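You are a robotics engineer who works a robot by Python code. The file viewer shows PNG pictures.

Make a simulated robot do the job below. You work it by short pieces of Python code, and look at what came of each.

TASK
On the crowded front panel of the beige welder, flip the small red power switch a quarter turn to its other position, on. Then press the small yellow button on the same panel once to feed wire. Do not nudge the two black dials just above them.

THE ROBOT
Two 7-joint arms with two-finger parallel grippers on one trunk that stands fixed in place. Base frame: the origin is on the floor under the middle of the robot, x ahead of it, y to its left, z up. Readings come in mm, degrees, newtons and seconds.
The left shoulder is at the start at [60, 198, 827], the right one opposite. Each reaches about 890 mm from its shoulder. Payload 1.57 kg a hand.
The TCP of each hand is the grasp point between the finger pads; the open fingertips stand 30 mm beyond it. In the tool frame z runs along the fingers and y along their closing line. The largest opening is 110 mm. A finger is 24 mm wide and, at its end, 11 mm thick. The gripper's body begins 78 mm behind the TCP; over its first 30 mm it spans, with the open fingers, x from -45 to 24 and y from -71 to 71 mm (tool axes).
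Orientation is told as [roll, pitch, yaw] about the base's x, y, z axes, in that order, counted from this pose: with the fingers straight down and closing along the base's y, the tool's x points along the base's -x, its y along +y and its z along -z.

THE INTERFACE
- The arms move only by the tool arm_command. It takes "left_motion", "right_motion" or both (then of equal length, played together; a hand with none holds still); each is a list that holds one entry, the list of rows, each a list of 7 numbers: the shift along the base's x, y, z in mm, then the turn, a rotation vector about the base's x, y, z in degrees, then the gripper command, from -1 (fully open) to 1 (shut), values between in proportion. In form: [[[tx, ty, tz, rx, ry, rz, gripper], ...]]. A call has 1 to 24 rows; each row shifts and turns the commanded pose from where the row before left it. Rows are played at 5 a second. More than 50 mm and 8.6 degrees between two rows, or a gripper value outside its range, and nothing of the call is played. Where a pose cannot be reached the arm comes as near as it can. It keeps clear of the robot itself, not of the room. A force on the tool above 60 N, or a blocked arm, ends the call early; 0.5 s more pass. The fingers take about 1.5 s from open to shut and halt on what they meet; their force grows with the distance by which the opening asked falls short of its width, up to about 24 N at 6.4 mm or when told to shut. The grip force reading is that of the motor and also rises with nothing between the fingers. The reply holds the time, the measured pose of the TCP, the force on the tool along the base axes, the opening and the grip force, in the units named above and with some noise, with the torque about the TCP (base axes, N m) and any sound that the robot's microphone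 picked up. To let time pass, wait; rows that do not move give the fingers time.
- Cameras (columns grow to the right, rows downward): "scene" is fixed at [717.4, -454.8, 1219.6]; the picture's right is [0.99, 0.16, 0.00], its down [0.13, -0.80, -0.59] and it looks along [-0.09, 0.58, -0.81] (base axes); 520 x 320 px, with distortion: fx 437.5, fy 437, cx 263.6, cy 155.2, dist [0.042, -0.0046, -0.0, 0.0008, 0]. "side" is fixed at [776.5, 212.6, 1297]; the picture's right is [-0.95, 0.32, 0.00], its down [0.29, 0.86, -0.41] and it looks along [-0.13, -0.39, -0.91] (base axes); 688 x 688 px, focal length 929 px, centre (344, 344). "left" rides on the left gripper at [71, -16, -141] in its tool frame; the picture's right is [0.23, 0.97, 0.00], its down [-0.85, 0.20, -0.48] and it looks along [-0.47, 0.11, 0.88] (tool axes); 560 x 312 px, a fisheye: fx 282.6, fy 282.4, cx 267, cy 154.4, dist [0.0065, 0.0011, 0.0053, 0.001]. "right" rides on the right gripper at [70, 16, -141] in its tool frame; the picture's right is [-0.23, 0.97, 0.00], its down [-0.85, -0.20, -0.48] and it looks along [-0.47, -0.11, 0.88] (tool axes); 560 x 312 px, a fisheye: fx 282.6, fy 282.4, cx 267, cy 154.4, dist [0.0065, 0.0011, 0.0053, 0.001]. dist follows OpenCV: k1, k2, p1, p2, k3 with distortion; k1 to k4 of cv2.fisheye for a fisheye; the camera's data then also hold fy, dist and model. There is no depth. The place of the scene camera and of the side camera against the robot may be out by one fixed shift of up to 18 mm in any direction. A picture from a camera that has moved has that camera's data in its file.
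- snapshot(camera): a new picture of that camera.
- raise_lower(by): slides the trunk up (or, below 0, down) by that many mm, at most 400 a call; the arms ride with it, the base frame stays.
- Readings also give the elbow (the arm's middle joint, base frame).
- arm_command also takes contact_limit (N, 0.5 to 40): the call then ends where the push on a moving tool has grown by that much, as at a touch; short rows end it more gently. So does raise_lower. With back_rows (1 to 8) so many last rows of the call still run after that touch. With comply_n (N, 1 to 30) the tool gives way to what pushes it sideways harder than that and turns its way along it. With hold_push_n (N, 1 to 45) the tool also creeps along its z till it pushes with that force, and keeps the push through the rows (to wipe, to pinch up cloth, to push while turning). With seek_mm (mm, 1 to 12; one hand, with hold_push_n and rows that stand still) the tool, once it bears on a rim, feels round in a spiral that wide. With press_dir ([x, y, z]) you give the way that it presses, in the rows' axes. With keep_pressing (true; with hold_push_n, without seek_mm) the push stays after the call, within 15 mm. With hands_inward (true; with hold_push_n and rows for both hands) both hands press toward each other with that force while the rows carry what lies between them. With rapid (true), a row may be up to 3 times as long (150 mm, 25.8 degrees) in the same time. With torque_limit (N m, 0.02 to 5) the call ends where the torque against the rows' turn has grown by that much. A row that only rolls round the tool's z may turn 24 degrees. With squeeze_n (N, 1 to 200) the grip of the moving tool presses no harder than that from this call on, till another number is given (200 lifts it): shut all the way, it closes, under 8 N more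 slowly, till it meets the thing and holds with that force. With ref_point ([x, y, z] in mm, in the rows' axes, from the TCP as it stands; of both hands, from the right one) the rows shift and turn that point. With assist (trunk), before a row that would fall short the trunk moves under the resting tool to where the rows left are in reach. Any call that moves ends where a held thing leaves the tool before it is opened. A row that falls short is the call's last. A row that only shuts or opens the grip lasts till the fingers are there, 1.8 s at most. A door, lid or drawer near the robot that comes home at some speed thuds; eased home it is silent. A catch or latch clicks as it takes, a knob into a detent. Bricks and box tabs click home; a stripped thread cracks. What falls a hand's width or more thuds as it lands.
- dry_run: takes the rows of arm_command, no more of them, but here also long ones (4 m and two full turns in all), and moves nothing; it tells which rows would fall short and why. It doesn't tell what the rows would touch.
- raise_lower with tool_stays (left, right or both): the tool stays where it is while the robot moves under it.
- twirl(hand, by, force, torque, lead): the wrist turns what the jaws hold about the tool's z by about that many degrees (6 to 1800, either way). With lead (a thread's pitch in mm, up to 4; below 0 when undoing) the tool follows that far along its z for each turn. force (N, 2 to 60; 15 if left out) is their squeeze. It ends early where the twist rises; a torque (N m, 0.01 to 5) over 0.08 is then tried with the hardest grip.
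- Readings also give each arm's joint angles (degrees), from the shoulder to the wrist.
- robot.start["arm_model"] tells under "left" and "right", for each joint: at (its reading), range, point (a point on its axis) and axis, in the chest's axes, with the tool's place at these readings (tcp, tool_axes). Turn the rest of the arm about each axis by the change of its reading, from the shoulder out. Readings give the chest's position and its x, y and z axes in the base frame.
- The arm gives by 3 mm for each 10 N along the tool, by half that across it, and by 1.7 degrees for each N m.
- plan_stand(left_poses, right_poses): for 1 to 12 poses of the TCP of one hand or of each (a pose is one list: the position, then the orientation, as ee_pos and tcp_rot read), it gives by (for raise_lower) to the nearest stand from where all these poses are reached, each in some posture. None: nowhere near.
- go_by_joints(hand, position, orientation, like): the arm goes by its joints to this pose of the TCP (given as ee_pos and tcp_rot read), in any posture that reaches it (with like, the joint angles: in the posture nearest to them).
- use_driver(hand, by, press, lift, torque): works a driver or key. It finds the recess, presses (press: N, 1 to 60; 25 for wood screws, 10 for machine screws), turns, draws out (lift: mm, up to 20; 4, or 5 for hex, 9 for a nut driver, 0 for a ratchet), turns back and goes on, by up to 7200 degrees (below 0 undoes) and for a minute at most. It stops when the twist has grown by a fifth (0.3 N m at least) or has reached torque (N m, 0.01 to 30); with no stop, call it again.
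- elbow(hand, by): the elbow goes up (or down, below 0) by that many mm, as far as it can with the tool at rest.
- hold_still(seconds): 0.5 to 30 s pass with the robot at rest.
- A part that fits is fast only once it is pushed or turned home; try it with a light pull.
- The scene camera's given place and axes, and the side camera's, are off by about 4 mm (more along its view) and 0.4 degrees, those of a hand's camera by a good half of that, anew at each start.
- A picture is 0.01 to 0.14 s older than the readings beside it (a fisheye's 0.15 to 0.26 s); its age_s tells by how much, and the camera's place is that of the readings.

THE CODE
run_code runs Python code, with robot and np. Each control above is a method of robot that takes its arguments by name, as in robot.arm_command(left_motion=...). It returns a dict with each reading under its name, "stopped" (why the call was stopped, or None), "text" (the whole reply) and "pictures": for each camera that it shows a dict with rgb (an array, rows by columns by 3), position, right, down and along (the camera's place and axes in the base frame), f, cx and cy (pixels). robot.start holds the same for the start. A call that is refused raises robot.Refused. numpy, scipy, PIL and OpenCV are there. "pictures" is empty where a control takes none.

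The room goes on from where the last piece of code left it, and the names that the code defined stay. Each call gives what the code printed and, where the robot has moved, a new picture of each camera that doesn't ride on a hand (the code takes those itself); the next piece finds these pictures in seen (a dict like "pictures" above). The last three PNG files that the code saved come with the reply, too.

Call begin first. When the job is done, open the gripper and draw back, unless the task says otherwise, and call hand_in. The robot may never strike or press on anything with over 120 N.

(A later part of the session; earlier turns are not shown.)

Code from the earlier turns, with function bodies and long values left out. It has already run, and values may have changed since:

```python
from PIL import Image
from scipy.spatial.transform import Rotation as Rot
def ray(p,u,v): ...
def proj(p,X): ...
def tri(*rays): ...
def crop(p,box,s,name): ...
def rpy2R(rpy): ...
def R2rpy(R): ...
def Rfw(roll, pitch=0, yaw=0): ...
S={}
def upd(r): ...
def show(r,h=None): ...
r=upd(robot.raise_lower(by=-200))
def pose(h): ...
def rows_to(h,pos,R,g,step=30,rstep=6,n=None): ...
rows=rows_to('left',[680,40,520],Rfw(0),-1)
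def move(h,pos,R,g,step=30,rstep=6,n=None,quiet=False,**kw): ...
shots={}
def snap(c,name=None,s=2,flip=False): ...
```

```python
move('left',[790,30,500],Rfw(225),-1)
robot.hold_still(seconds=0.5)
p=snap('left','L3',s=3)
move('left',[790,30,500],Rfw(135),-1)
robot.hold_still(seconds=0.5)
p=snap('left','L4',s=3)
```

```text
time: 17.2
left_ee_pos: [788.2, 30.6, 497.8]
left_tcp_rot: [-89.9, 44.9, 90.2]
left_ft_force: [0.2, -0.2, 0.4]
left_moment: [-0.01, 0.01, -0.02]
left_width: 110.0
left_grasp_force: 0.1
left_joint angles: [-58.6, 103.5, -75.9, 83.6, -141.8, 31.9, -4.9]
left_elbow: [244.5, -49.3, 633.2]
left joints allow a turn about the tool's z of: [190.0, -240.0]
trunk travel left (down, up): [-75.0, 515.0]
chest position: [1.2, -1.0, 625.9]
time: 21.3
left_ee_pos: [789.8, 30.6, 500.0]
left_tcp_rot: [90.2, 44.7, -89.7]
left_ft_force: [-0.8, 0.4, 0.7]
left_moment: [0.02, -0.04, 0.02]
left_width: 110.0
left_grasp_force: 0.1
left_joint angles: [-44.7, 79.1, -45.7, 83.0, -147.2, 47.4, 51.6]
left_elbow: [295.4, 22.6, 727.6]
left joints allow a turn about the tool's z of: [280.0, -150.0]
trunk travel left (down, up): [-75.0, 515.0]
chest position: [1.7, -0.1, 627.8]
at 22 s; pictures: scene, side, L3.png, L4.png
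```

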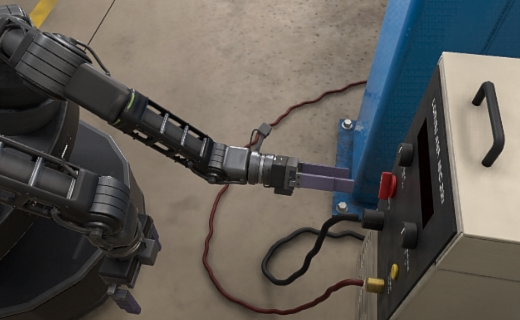

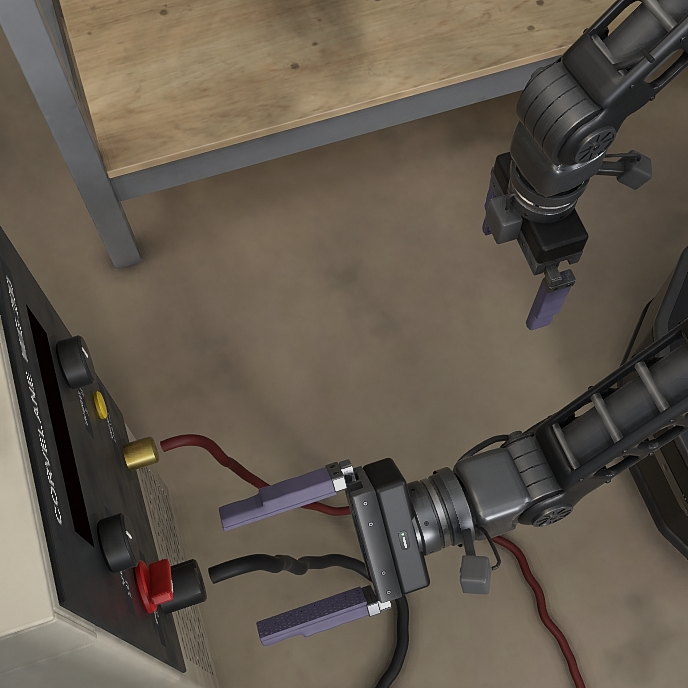

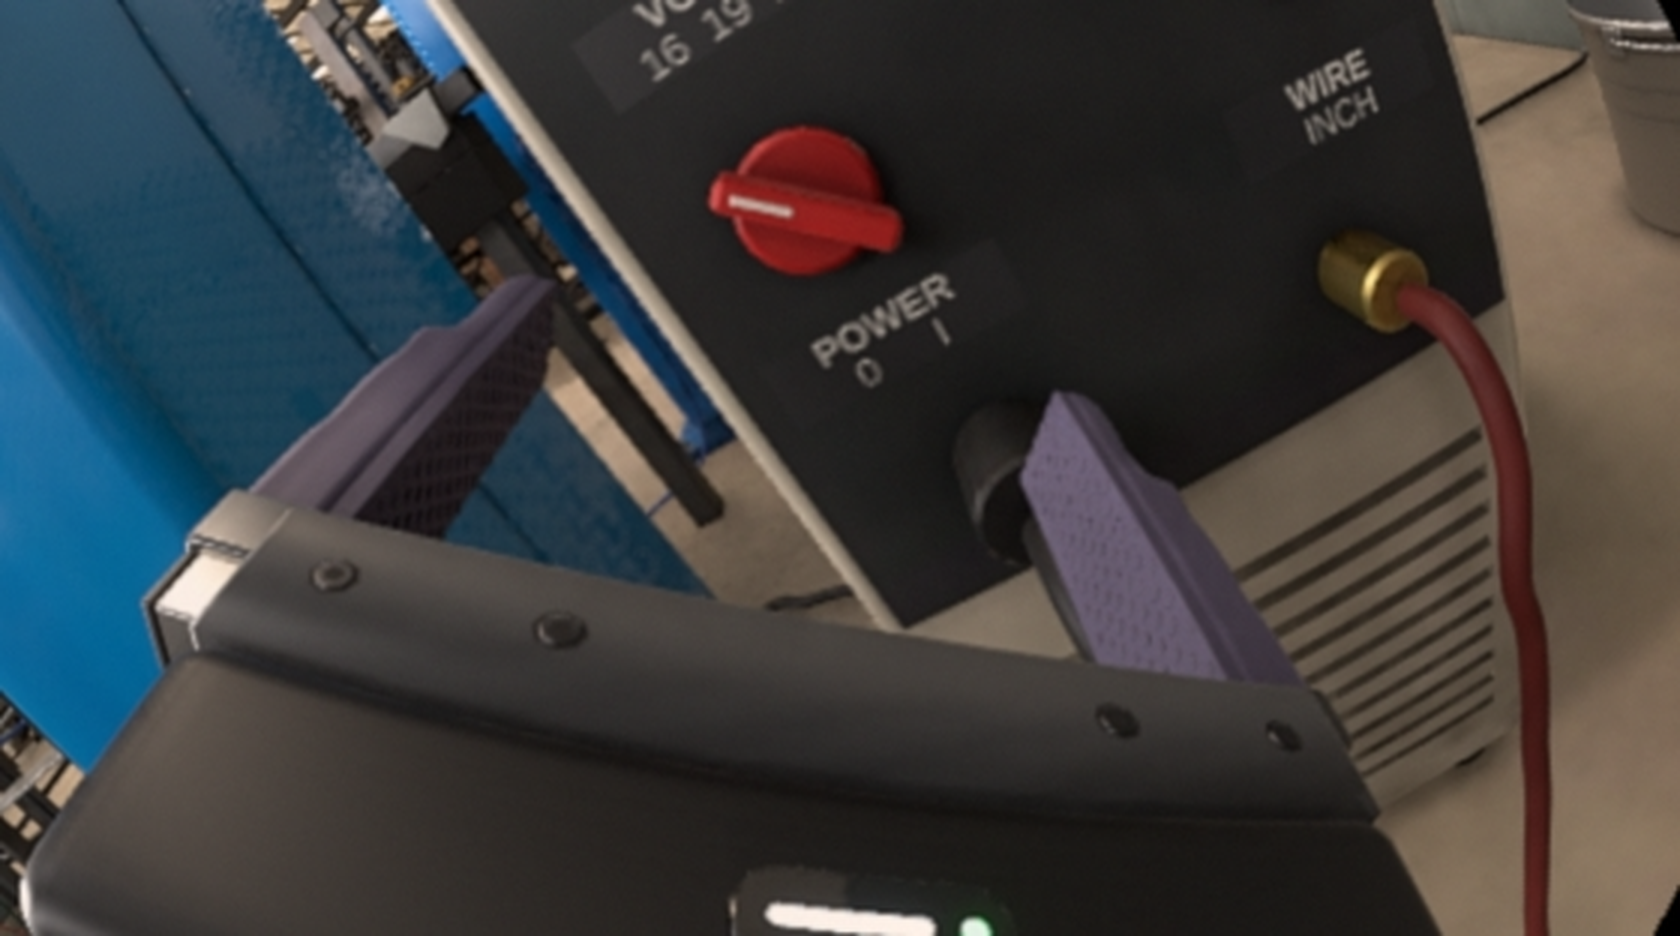

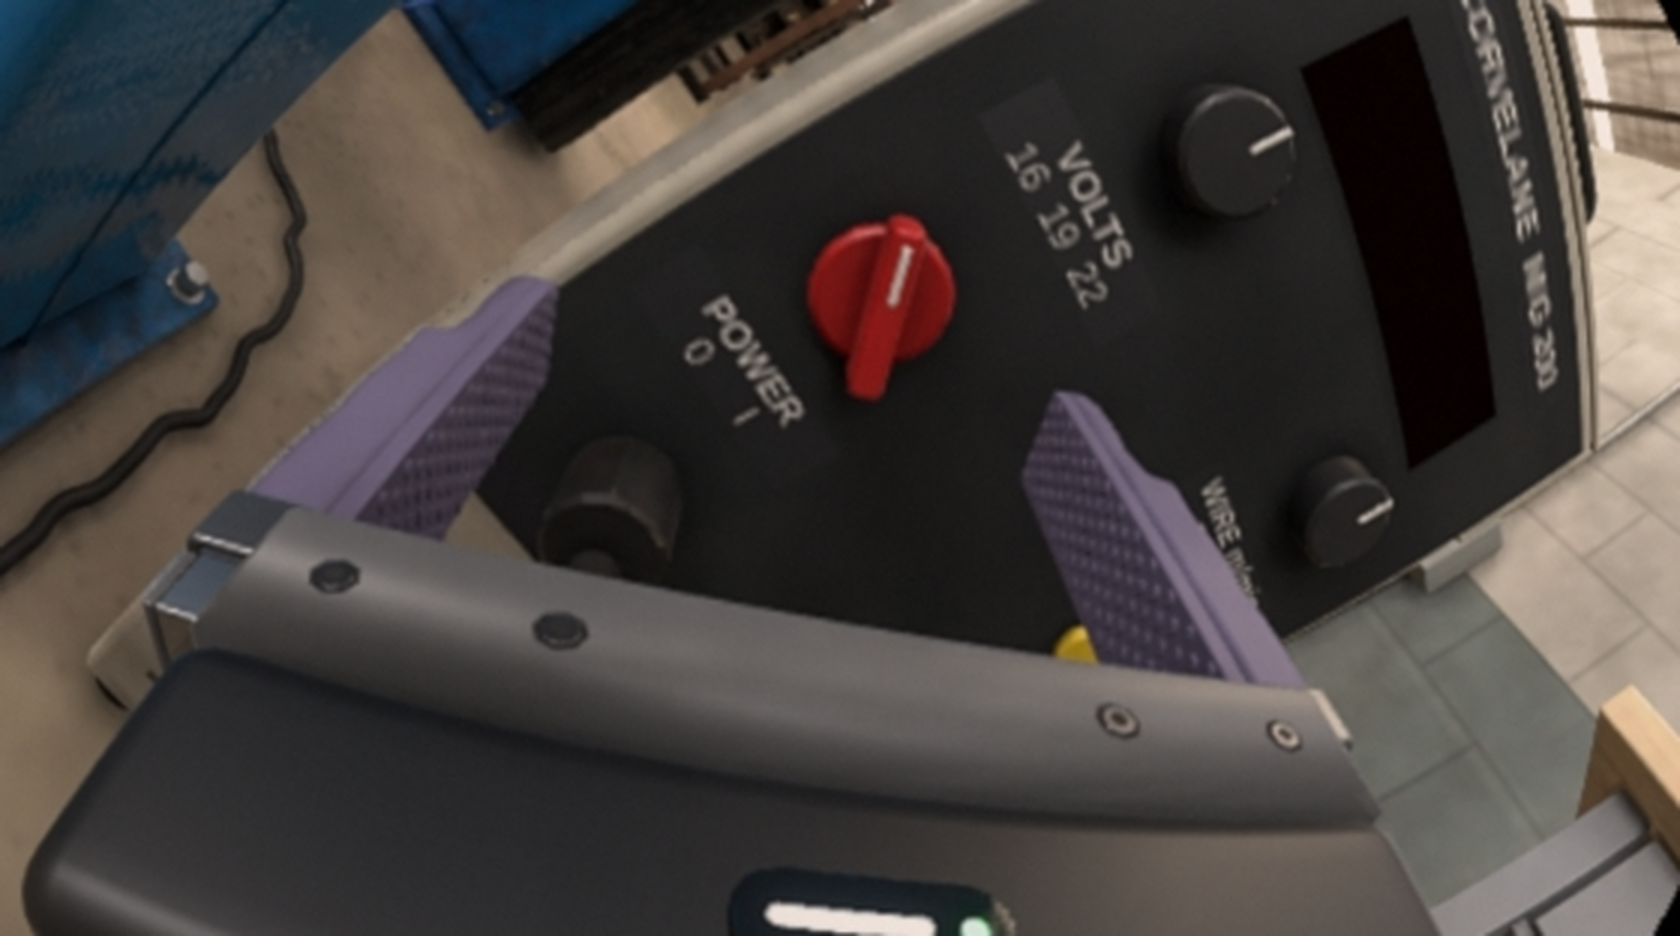

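```python
from scipy.optimize import least_squares
obs={
'mo':{'L1':(788,155),'L2':(747,132),'L3':(730,201),'L4':(907,248)},
'mi':{'L1':(762,120),'L2':(770,178),'L3':(793,213),'L4':(893,305)},
'yel':{'L1':(382,52),'L2':(1191,330)},
'I':{'L2':(766,336),'L3':(942,332),'L4':(747,416)},
'0':{'L2':(696,316),'L3':(868,373),'L4':(698,352)},
'dL':{'L1':(677,393),'L4':(1271,142)},
'dR':{'L1':(365,332),'L2':(1323,30),'L4':(1375,513)},
'9':{'L1':(358,176),'L2':(1264,203)},
'19':{'L1':(707,233),'L2':(858,30),'L3':(727,18),'L4':(1056,228)},
'16':{'L1':(752,243),'L2':(798,12),'L3':(665,59),'L4':(1028,167)},
'dispBL':{'L1':(690,432),'L4':(1302,68)},
'dispTL':{'L1':(675,517),'L4':(1409,16)},
'disc':{'L1':(761,107),'L2':(778,179),'L3':(807,201),'L4':(881,294)},
}
c3=lambda uv:((uv[0]+.5)/3-.5,(uv[1]+.5)/3-.5)
X0={}
for k,o in obs.items():
    X,e=tri(*[ray(shots[n],*c3(uv)) for n,uv in o.items()]);X0[k]=X;print(k,X,e)
def adj(p,m):
    q=dict(p);C=np.stack([p['right'],p['down'],p['along']],1)
    C2=C@Rot.from_rotvec(m[:3],degrees=True).as_matrix()
    q['right'],q['down'],q['along']=C2.T;q['position']=p['position']+C@m[3:6]
    return q
def BA(obs):
    ks=list(obs)
    X0={k:tri(*[ray(shots[n],*c3(uv)) for n,uv in o.items()])[0] for k,o in obs.items()}
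    def res(v):
        m=v[:6];out=[m[:3]/0.25,m[3:]/2.]
        for i,k in enumerate(ks):
            for n,uv in obs[k].items(): out.append((proj(adj(shots[n],m),v[6+3*i:9+3*i])[0]-c3(uv))/0.6)
        return np.concatenate(out)
    s=least_squares(res,np.concatenate([np.zeros(6)]+[X0[k] for k in ks]))
    print('mount',np.round(s.x[:6],2).tolist(),'rms',np.sqrt(np.mean(s.fun[6:]**2))*.6)
    X={k:s.x[6+3*i:9+3*i] for i,k in enumerate(ks)}
    for k in ks: print(k,X[k])
    return s.x[:6],X
mnt,X=BA(obs)
```

```text
mo [868.9  29.5 533.8] [0.7, 0.1, 0.6, 0.4]
mi [868.6  17.4 522.2] [0.5, 0.8, 0.5, 0.4]
yel [ 891.2 -153.   519.9] [0.2, 0.2]
I [893.9   0.7 462.1] [0.8, 0.4, 0.3]
0 [893.9  27.4 461.6] [0.7, 0.8, 0.2]
dL [871.4   5.5 643.1] [0.3, 0.3]
dR [ 873.3 -142.7  644.3] [0.2, 0.5, 0.3]
9 [ 895.2 -161.1  577.9] [0.1, 0.1]
19 [893.8   5.  576.5] [1.1, 0.8, 0.7, 0.6]
16 [892.4  25.7 576.5] [2.0, 1.2, 0.7, 0.7]
dispBL [895.7  13.6 674.1] [0.7, 0.7]
dispTL [893.1  14.1 721. ] [0.7, 0.7]
disc [891.4  14.7 519.2] [0.5, 0.6, 0.6, 0.4]
mount [0.12, -0.1, 0.1, 0.63, 0.92, 0.65] rms 0.36299618859504484
mo [866.5  29.2 533.7]
mi [866.3  17.2 522.2]
yel [ 888.3 -151.4  519.6]
I [892.4   0.6 462.3]
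0 [892.3  27.2 462. ]
dL [868.    5.8 641.3]
dR [ 871.8 -142.1  643.2]
9 [ 891.4 -159.1  576.9]
19 [891.9   5.  576. ]
16 [890.7  25.7 576. ]
dispBL [891.8  13.7 672.1]
dispTL [889.5  14.1 718.4]
disc [889.3  14.6 519.2]
at 22 s; pictures: none, as the robot has not moved
```

```python
gw=lambda w:1-2*w/110
SW=np.array([867,14.6,519.3])
move('left',[820,SW[1],SW[2]],Rfw(135),gw(36),n=6,quiet=True)
upd(robot.hold_still(seconds=0.8))
move('left',[820,SW[1],SW[2]],Rfw(135),gw(36),n=2)
robot.hold_still(seconds=0.5)
p=snap('left','L5',s=3)
q=snap('side'); crop(q,(80,480,380,688),4,'side.png')
t,R=pose('left')
for y in(-18,18):
    for x in (-12,12): print(proj(q,t+R@[x,y,30]),proj(p,t+R@[x,y,30])*3+1)
print(proj(q,SW),proj(p,SW)*3+1)
```

```text
time: 24.8
left_ee_pos: [821.3, 16.1, 519.0]
left_tcp_rot: [90.2, 45.0, -90.1]
left_ft_force: [-0.5, 0.7, -0.5]
left_moment: [0.01, 0.0, -0.03]
left_width: 36.4
left_grasp_force: 0.0
left_joint angles: [-43.0, 81.1, -47.3, 73.5, -144.5, 40.8, 48.1]
left_elbow: [303.2, 27.1, 718.0]
left joints allow a turn about the tool's z of: [280.0, -160.0]
trunk travel left (down, up): [-75.0, 515.0]
chest position: [1.9, -0.3, 628.4]
[[189.8 559.8]] [[710. 404.]]
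[[191.8 575.2]] [[730.6 304.3]]
[[177.8 524.7]] [[865.4 436.4]]
[[179.5 539.4]] [[893.8 340.3]]
[[166.  554.1]] [[804.1 351. ]]
at 25 s; pictures: scene, side, L5.png, side.png
```

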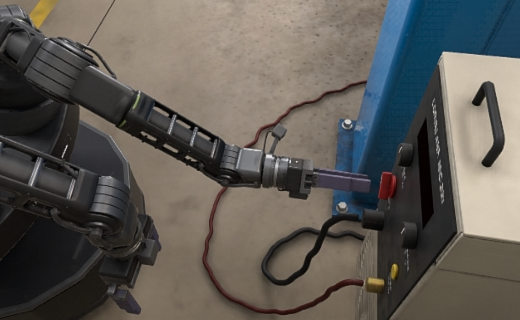

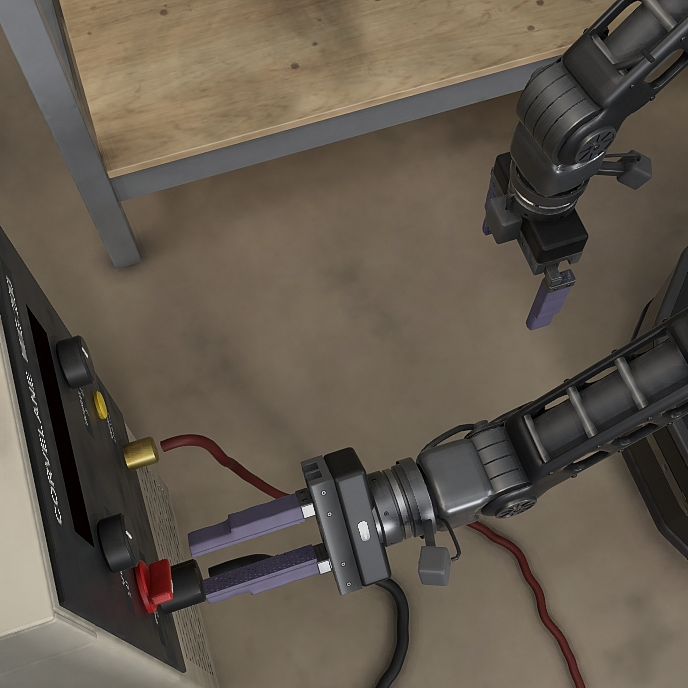

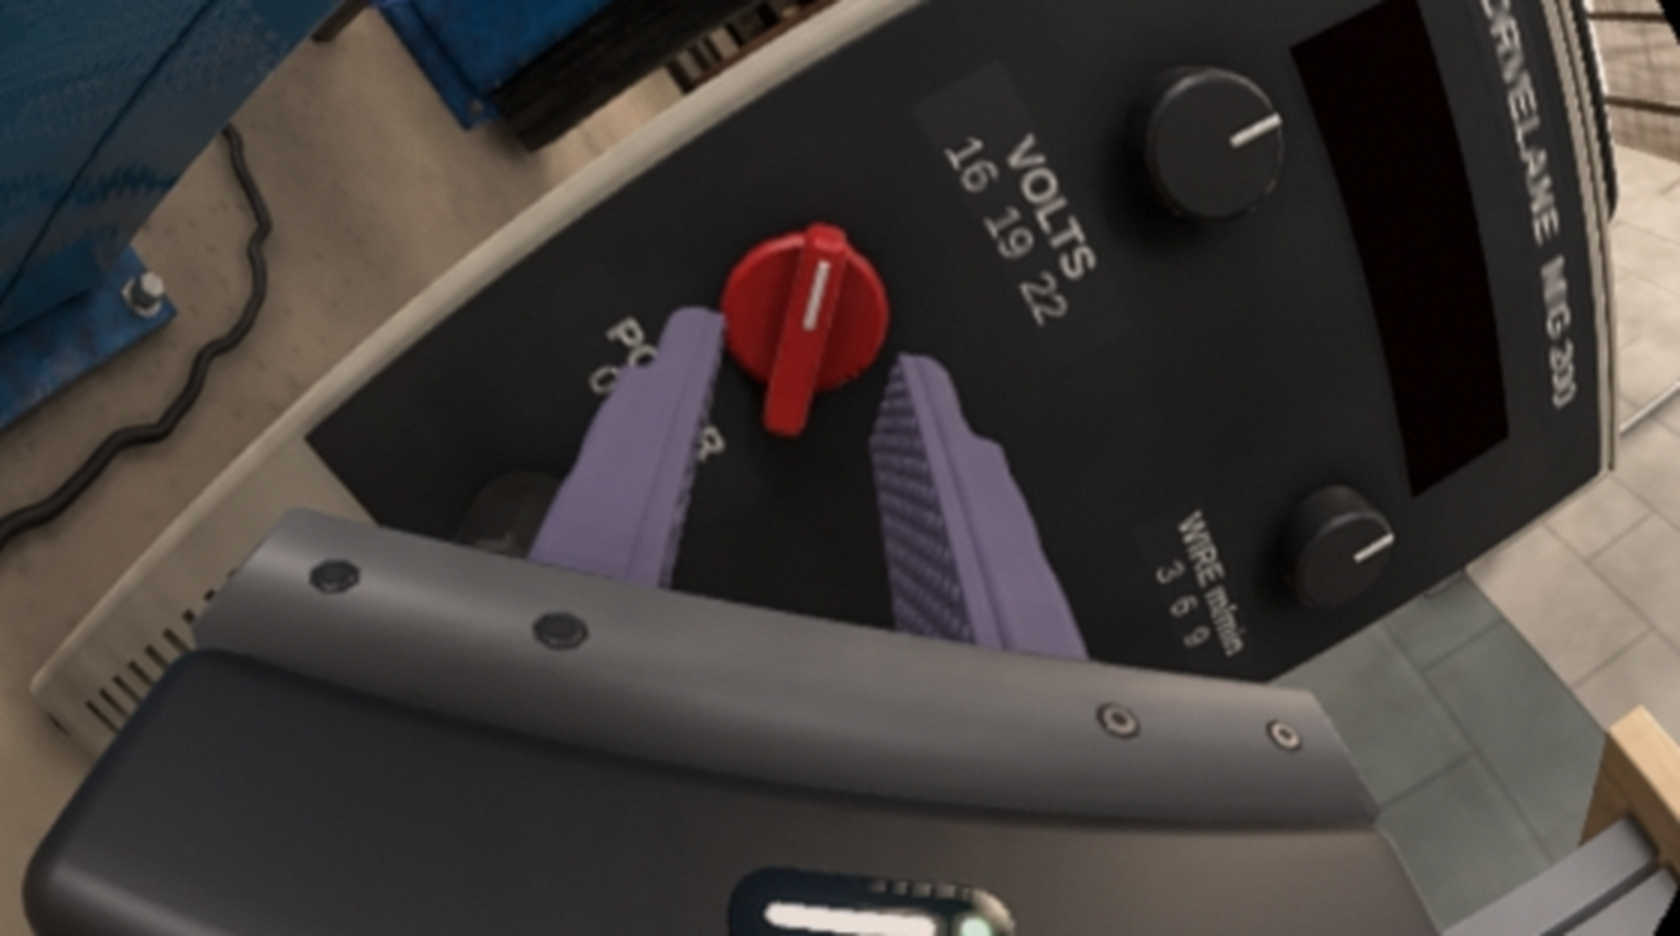

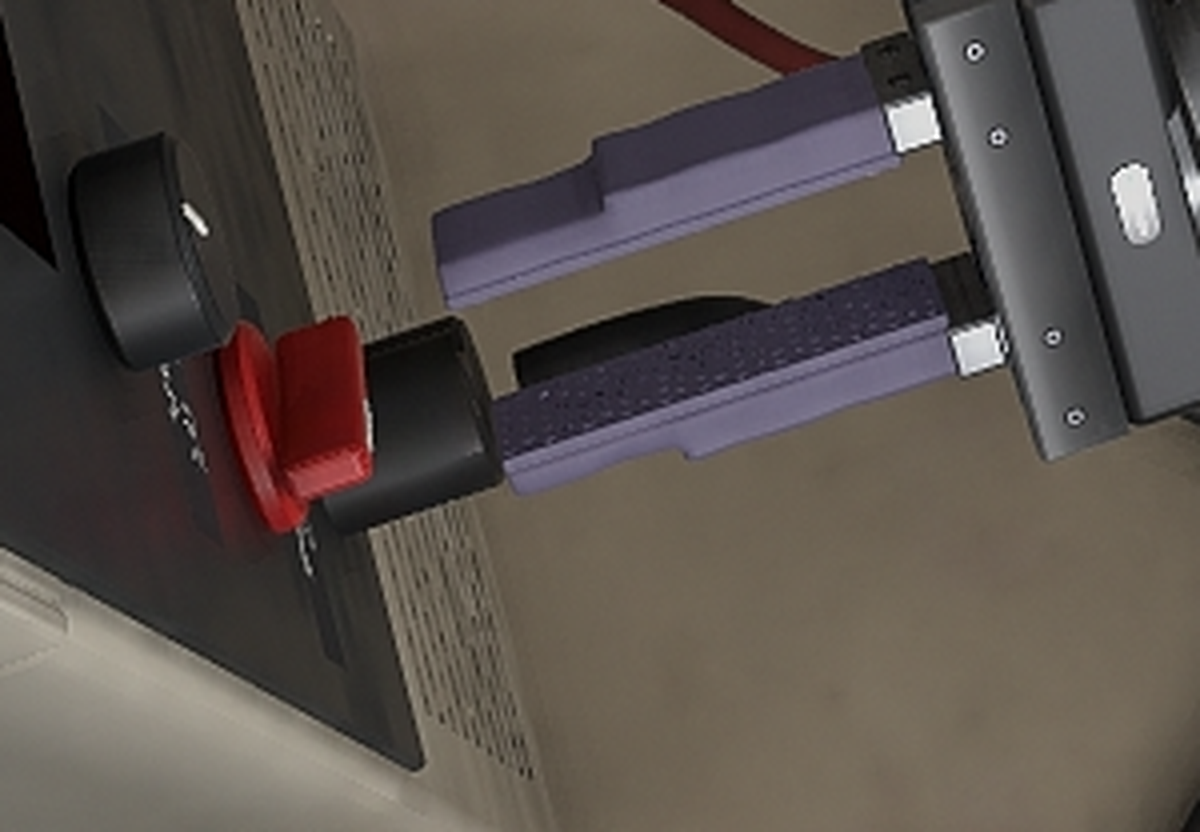

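```python
move('left',[851,SW[1],SW[2]],Rfw(135),gw(36),step=5,contact_limit=4)
show(upd(robot.hold_still(seconds=0.5)),'left')
p=snap('left','L6',s=3)
q=snap('side'); crop(q,(80,480,380,688),4,'side.png')
q=snap('scene'); crop(q,(300,120,440,240),8,'scene.png')
```

```text
time: 26.9
left_ee_pos: [850.3, 12.6, 518.8]
left_tcp_rot: [89.7, 45.0, -90.1]
left_ft_force: [0.4, 0.0, -0.1]
left_moment: [0.03, -0.01, 0.0]
left_width: 36.4
left_grasp_force: 0.1
left_joint angles: [-38.8, 84.2, -47.5, 62.9, -141.0, 35.6, 43.7]
left_elbow: [318.5, 37.1, 691.6]
left joints allow a turn about the tool's z of: [280.0, -160.0]
trunk travel left (down, up): [-75.0, 515.0]
chest position: [2.0, -0.3, 628.4]
time: 27.4
left_ee_pos: [850.5, 14.1, 519.2]
left_tcp_rot: [89.7, 45.0, -90.1]
left_ft_force: [-0.1, 0.5, 0.1]
left_mean force: [-0.13, -0.18, 0.16]
left_moment: [0.02, -0.01, 0.0]
left_width: 36.4
left_grasp_force: 0.1
left_joint angles: [-38.6, 84.2, -47.5, 62.8, -141.1, 35.6, 43.8]
left_elbow: [318.5, 37.1, 691.6]
trunk travel left (down, up): [-75.0, 515.0]
chest position: [2.0, -0.3, 628.4]
at 27 s; pictures: scene, side, L6.png, side.png, scene.png
```

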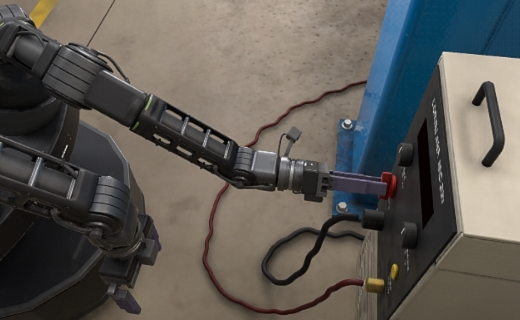

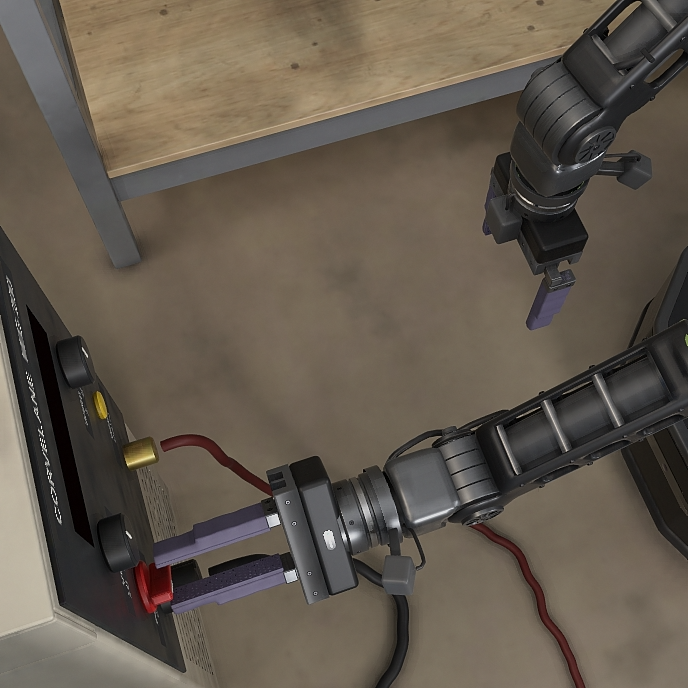

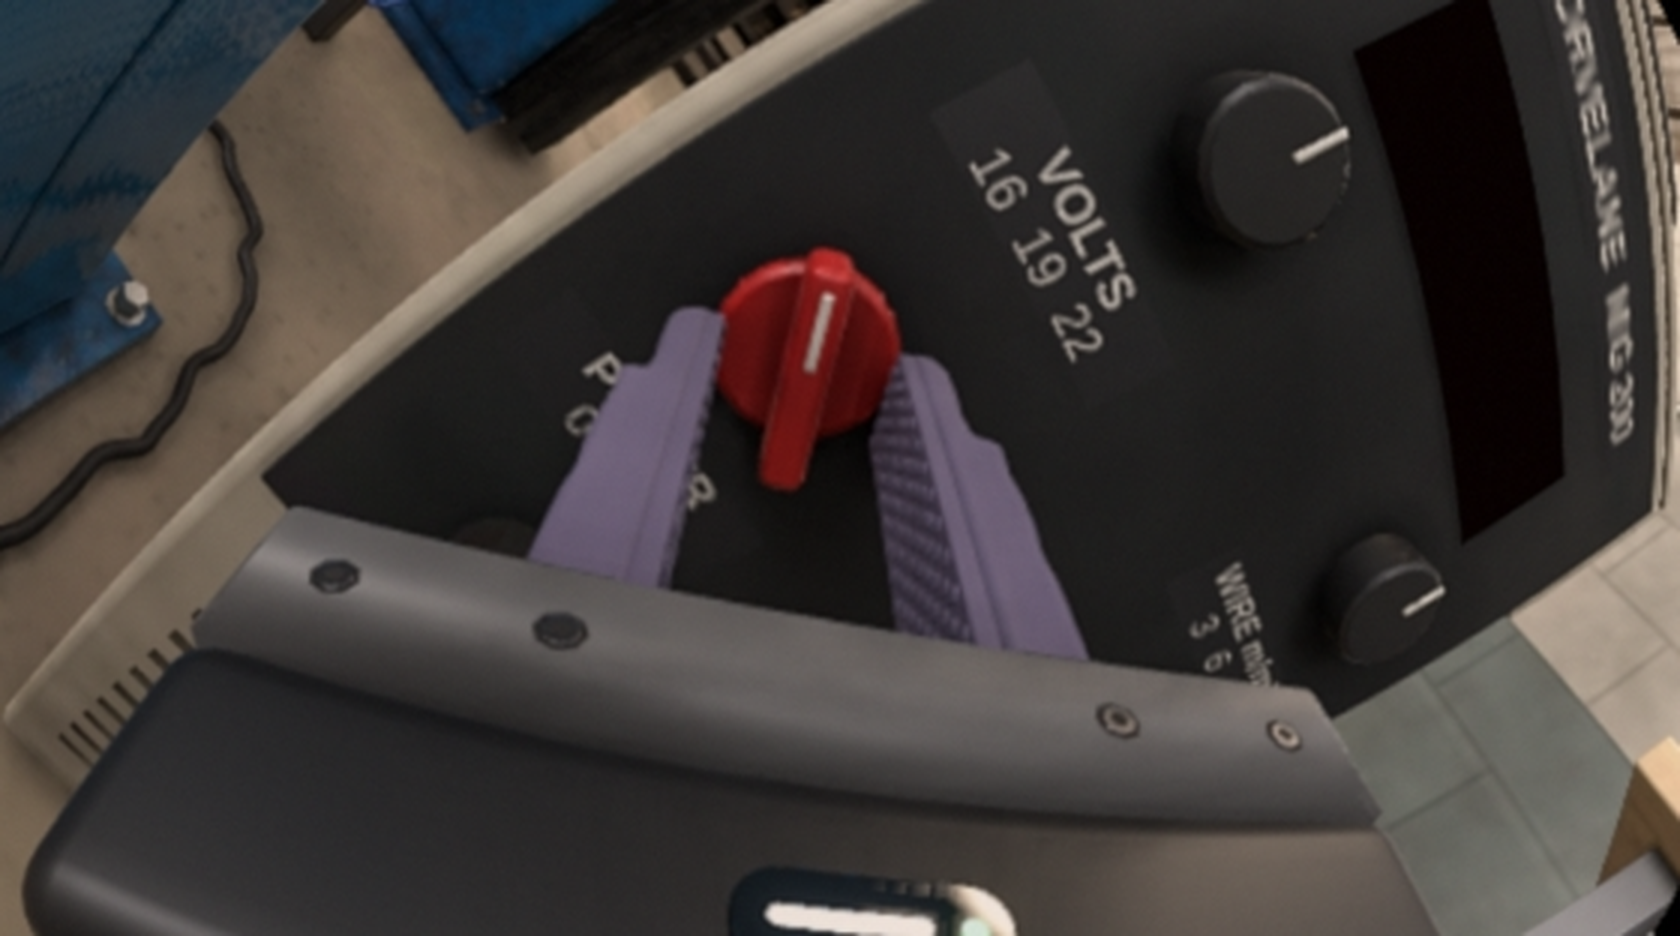

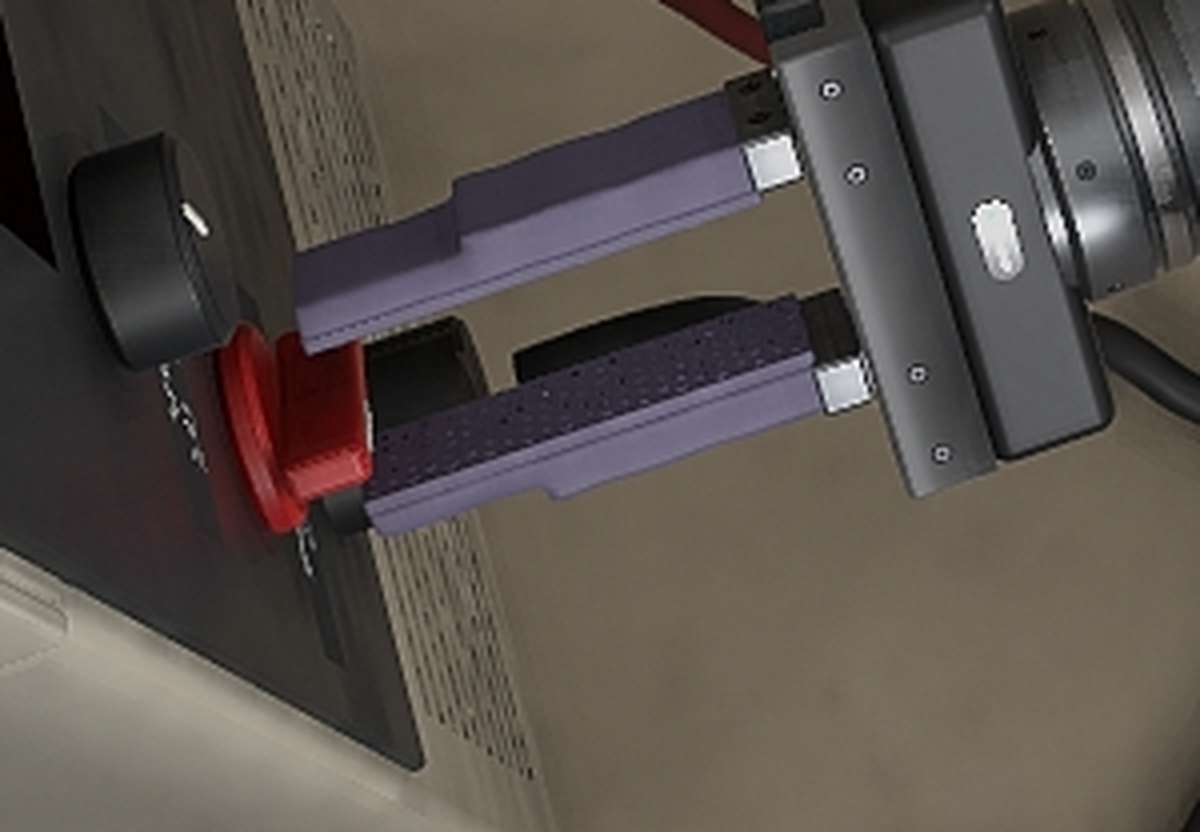

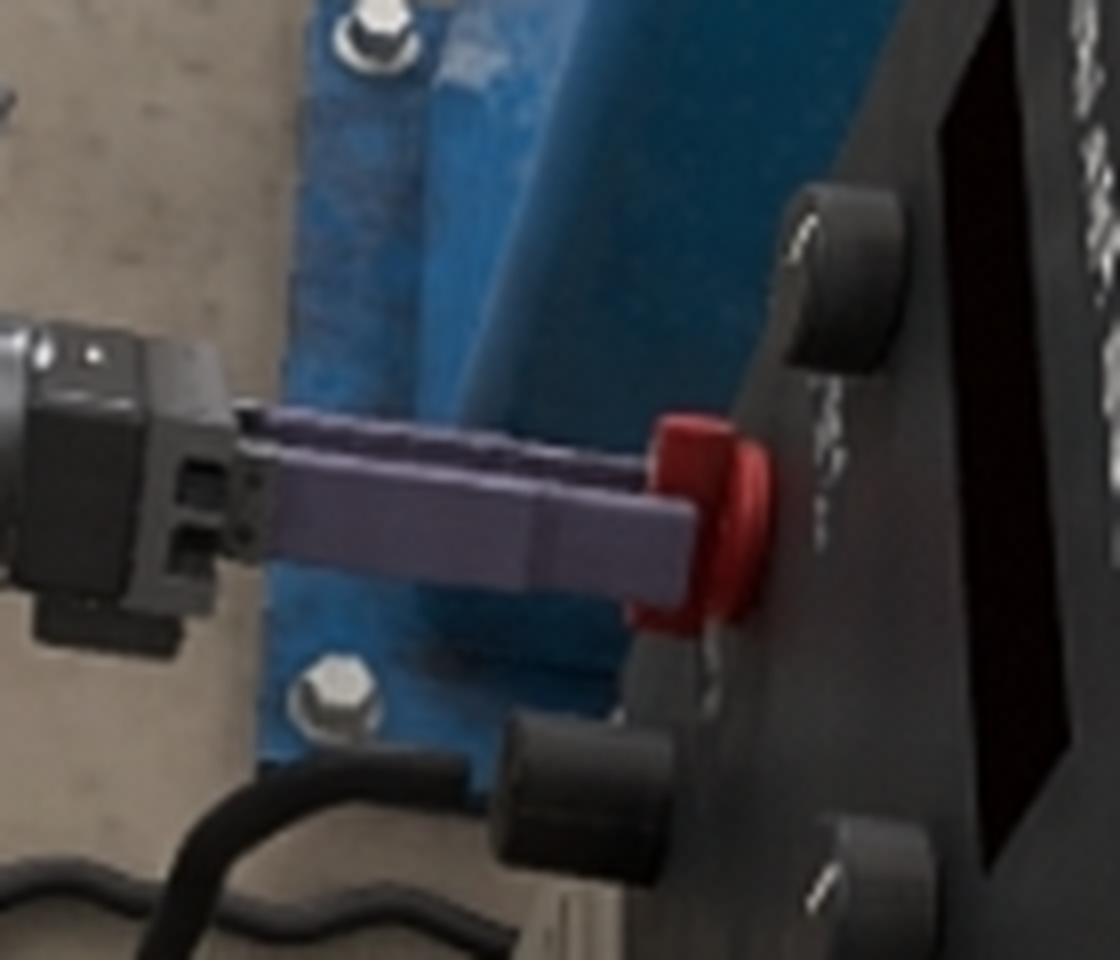

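```python
def rel(h,rows,quiet=False,**kw):
    r=upd(robot.arm_command(**{h+'_motion':[[list(map(float,x)) for x in rows]]},**kw))
    if not quiet: show(r,h)
    return r
rel('left',[[2,0.2,0,0,0,0,gw(36)]]*2,contact_limit=4,quiet=True); print(S['stopped'],S['left_ee_pos'])
rel('left',[[0,0,0,0,0,0,gw(18)]]*3,quiet=True)
rel('left',[[0,0,0,0,0,0,1]]*5)
show(upd(robot.hold_still(seconds=0.5)),'left')
print(robot.dry_run(left_motion=[[[0,0,0,5,0,0,1]]*19])['text'])
p=snap('left','L7',s=3)
```

```text
None [853.5, 14.8, 519.6]
time: 30.8
left_ee_pos: [854.1, 13.5, 520.4]
left_tcp_rot: [89.7, 45.0, -90.2]
left_ft_force: [-2.1, -1.0, -0.2]
left_mean force: [-1.12, -0.58, 0.25]
left_moment: [0.01, -0.26, 0.11]
left_width: 10.0
left_grasp_force: 24.0
left_joint angles: [-37.9, 84.7, -47.5, 61.3, -141.0, 35.0, 43.3]
left_elbow: [318.3, 39.7, 686.9]
left joints allow a turn about the tool's z of: [280.0, -170.0]
trunk travel left (down, up): [-75.0, 515.0]
chest position: [1.9, -0.4, 628.4]
time: 31.3
left_ee_pos: [854.1, 13.5, 520.4]
left_tcp_rot: [89.7, 45.0, -90.3]
left_ft_force: [-1.8, -0.2, 0.0]
left_mean force: [-2.03, -1.51, 0.68]
left_moment: [0.02, 0.18, -0.4]
left_width: 10.0
left_grasp_force: 24.4
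left_joint angles: [-37.9, 84.7, -47.5, 61.3, -141.1, 35.0, 43.4]
left_elbow: [318.3, 39.7, 686.9]
trunk travel left (down, up): [-75.0, 515.0]
chest position: [1.9, -0.4, 628.5]
every row is in reach
at 31 s; pictures: scene, side, L7.png
```

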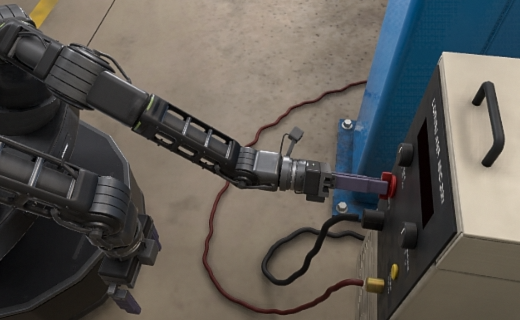

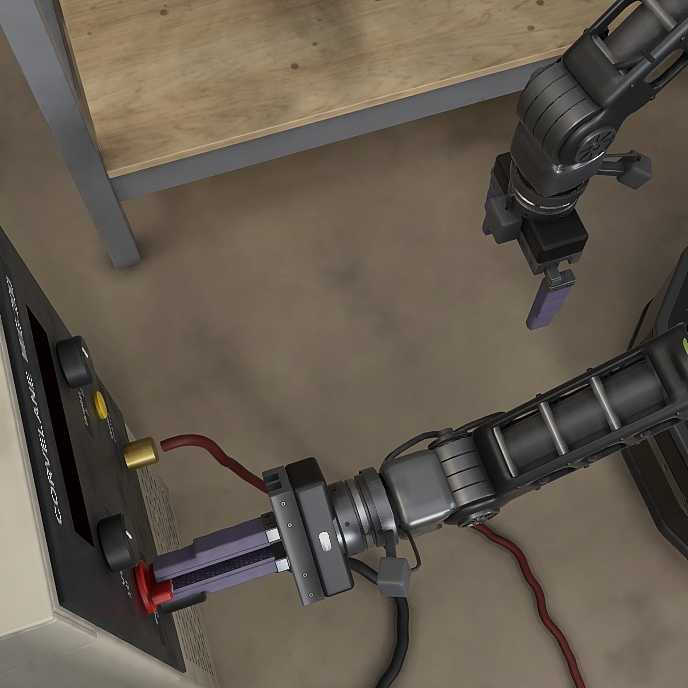

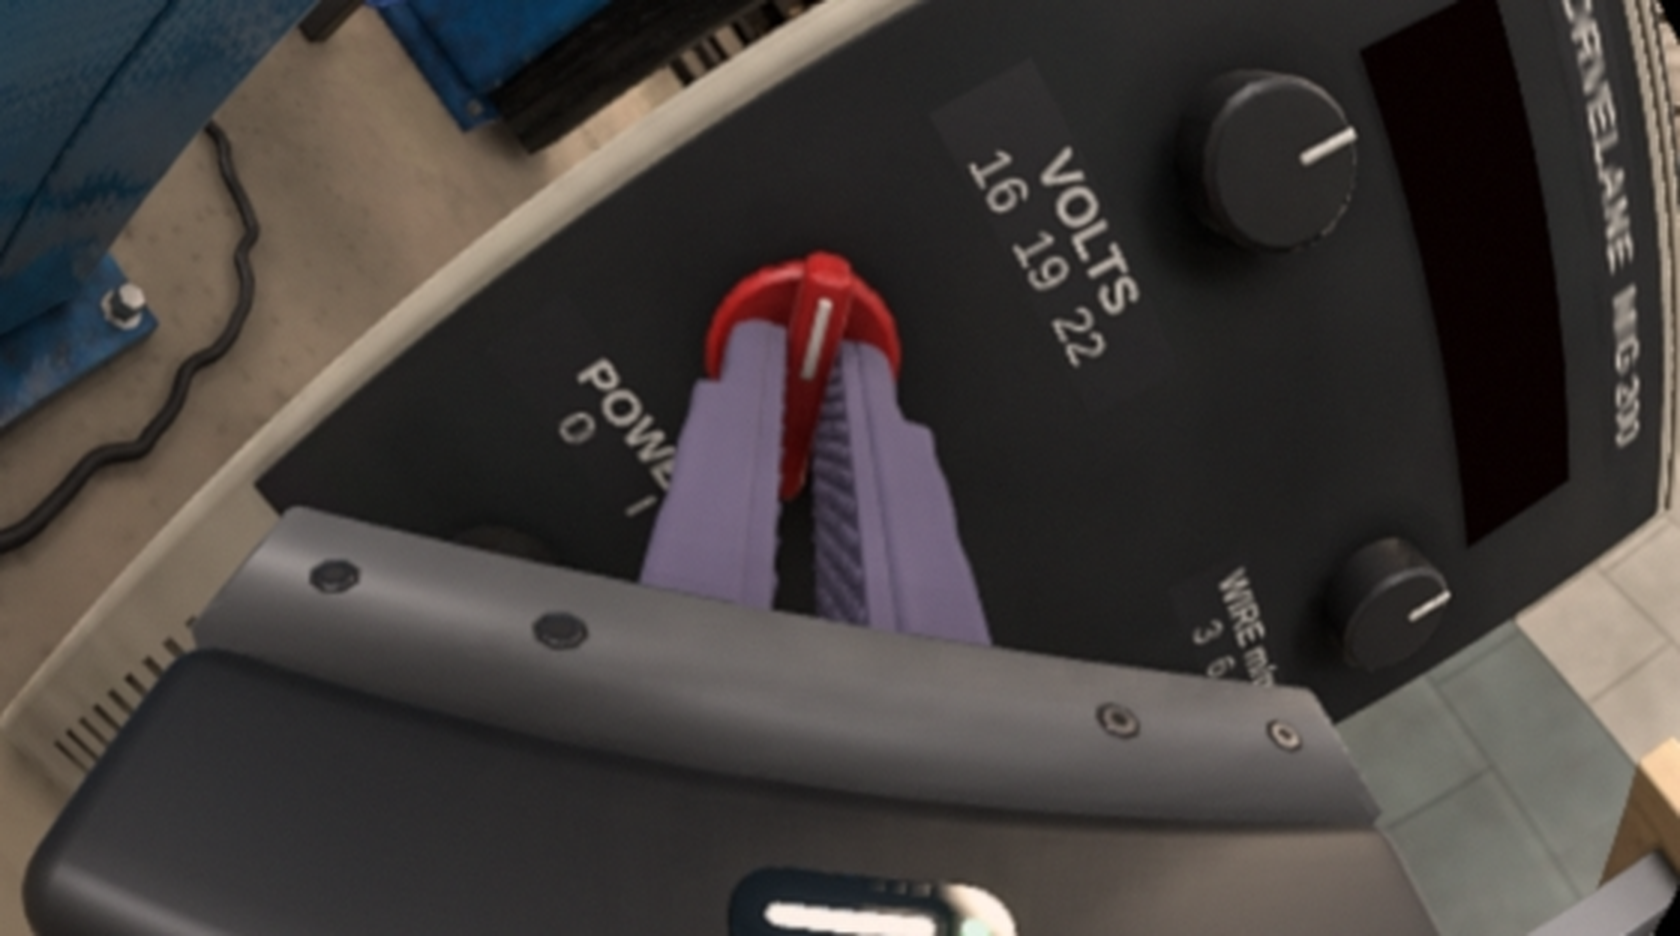

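```python
def brief(r,h='left'):
    print(r['time'],r['stopped'],r[h+'_ee_pos'],r[h+'_tcp_rot'],'F',r[h+'_ft_force'],'M',r[h+'_moment'],'w',r[h+'_width'],[ (k,v) for k,v in r.items() if 'sound' in k or 'mean' in k and k.startswith(h)])
for i in range(2):
    r=rel('left',[[0,0,0,3,0,0,1]]*5,torque_limit=0.6,quiet=True); brief(r)
    if r['stopped']: break
show(r,'left')
p=snap('left','L8',s=2)
```

```text
32.6 None [854.1, 13.8, 520.2] [89.5, 59.9, -90.4] F [-3.9, 2.2, -0.2] M [-0.02, -0.15, 0.06] w 10.0 []
34.1 None [855.4, 15.1, 518.4] [88.9, 75.2, -91.1] F [-2.5, 1.9, -0.2] M [-0.01, 0.06, 0.11] w 10.0 []
time: 34.1
left_ee_pos: [855.4, 15.1, 518.4]
left_tcp_rot: [88.9, 75.2, -91.1]
left_ft_force: [-2.5, 1.9, -0.2]
left_moment: [-0.01, 0.06, 0.11]
left_width: 10.0
left_grasp_force: 24.4
left_joint angles: [-41.6, 89.4, -57.2, 61.4, -137.5, 31.4, 20.8]
left_elbow: [311.1, 24.6, 675.1]
left joints allow a turn about the tool's z of: [250.0, -190.0]
trunk travel left (down, up): [-75.0, 515.0]
chest position: [2.0, -0.3, 628.4]
at 34 s; pictures: scene, side, L8.png
```

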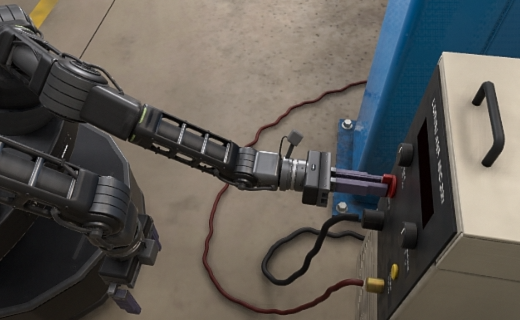

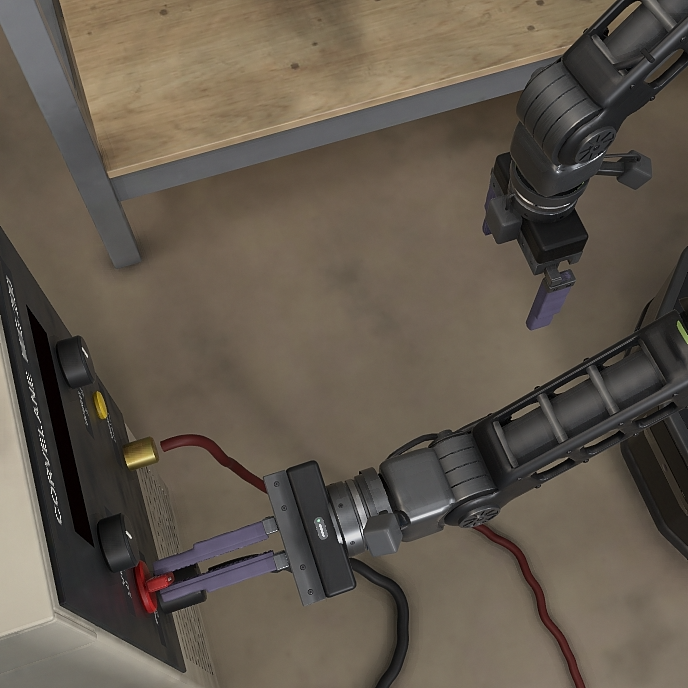

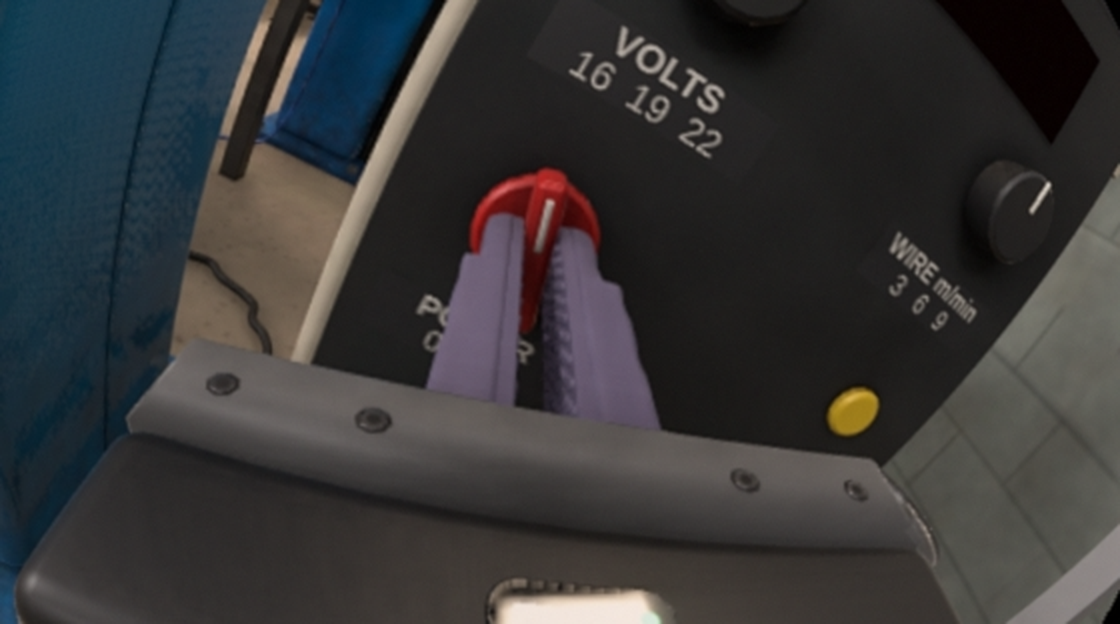

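```python
for rows in ([[0,0,0,3,0,0,1]]*8,[[0,0,0,3,0,0,1]]*8,[[0,0,0,2,0,0,1]]*6):
    r=rel('left',rows,torque_limit=0.4,quiet=True); brief(r)
    print([l for l in r['text'].split('\n') if not l.startswith(('left','right','chest','trunk','time'))])
    if r['stopped']: break
show(upd(robot.hold_still(seconds=0.5)),'left')
p=snap('left','L9',s=2)
```

```text
35.9 None [854.7, 14.9, 518.8] [-88.5, 81.0, 91.6] F [0.6, 2.5, 0.0] M [-0.07, 0.03, 0.06] w 10.0 []
[]
37.8 None [854.1, 15.4, 519.0] [-90.0, 56.9, 90.6] F [-1.4, 5.1, 0.0] M [-0.08, 0.28, -0.16] w 10.0 []
[]
39.2 None [854.1, 15.7, 519.3] [-89.8, 45.1, 90.6] F [-1.6, 5.1, -1.3] M [-0.04, 0.15, 0.25] w 10.0 []
[]
time: 39.7
left_ee_pos: [854.1, 15.7, 519.3]
left_tcp_rot: [-89.8, 45.0, 90.6]
left_ft_force: [-0.7, 6.4, 0.3]
left_mean force: [-1.25, 5.18, -0.02]
left_moment: [0.0, 0.21, 0.21]
left_width: 10.0
left_grasp_force: 24.0
left_joint angles: [-46.8, 102.9, -80.0, 61.3, -131.3, 21.8, -19.0]
left_elbow: [293.0, -8.3, 625.5]
trunk travel left (down, up): [-75.0, 515.0]
chest position: [0.3, -0.0, 628.8]
at 40 s; pictures: scene, side, L9.png
```

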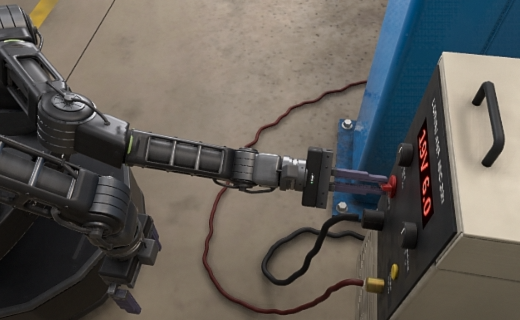

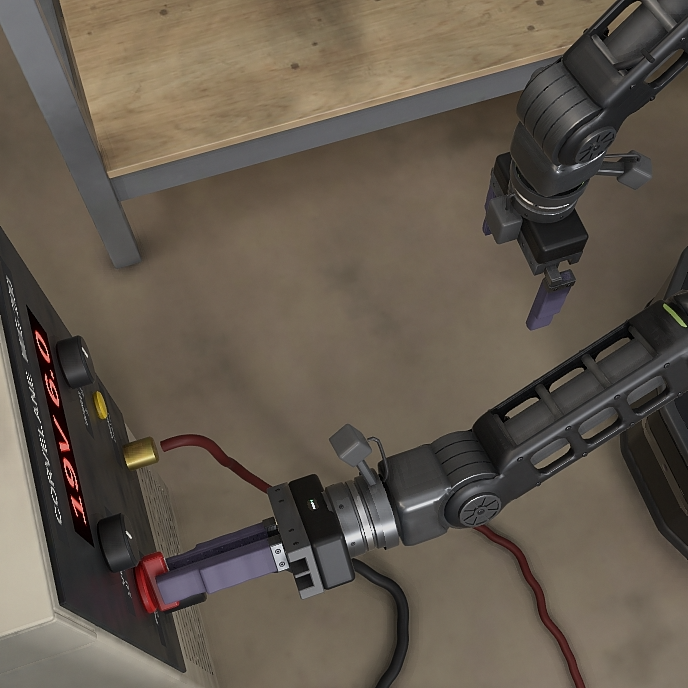

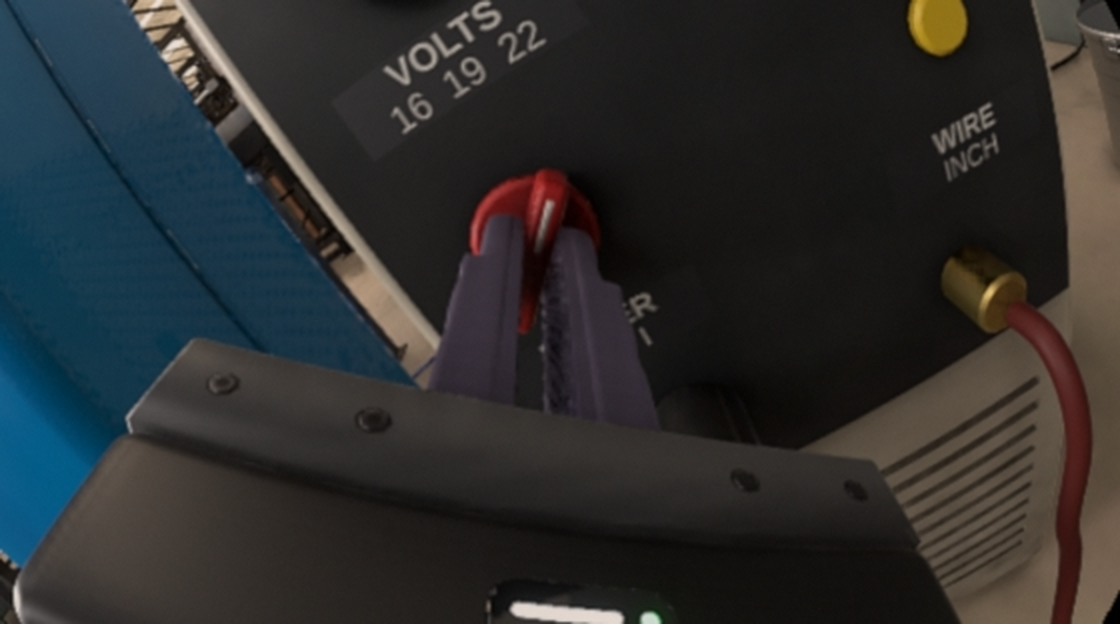

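```python
rel('left',[[0,0,0,0,0,0,gw(38)]]*5,quiet=True); print(S['left_width'],S['left_ft_force'])
rel('left',[[-10,0,0,0,0,0,gw(38)]]*6,quiet=True)
move('left',[760,10,530],Rfw(175),-1)
robot.hold_still(seconds=0.5)
p=snap('left','L10',s=3)
```

```text
37.6 [0.3, -0.4, 0.3]
time: 46.4
left_ee_pos: [759.1, 11.6, 530.2]
left_tcp_rot: [93.3, 84.8, -86.7]
left_ft_force: [-0.1, 0.3, -1.4]
left_moment: [-0.03, 0.0, -0.01]
left_width: 109.9
left_grasp_force: 0.1
left_joint angles: [-57.8, 82.9, -56.8, 91.1, -143.0, 43.2, 21.7]
left_elbow: [249.6, -23.5, 732.8]
left joints allow a turn about the tool's z of: [250.0, -200.0]
trunk travel left (down, up): [-77.0, 513.0]
chest position: [2.0, 0.4, 631.0]
at 47 s; pictures: scene, side, L10.png
```

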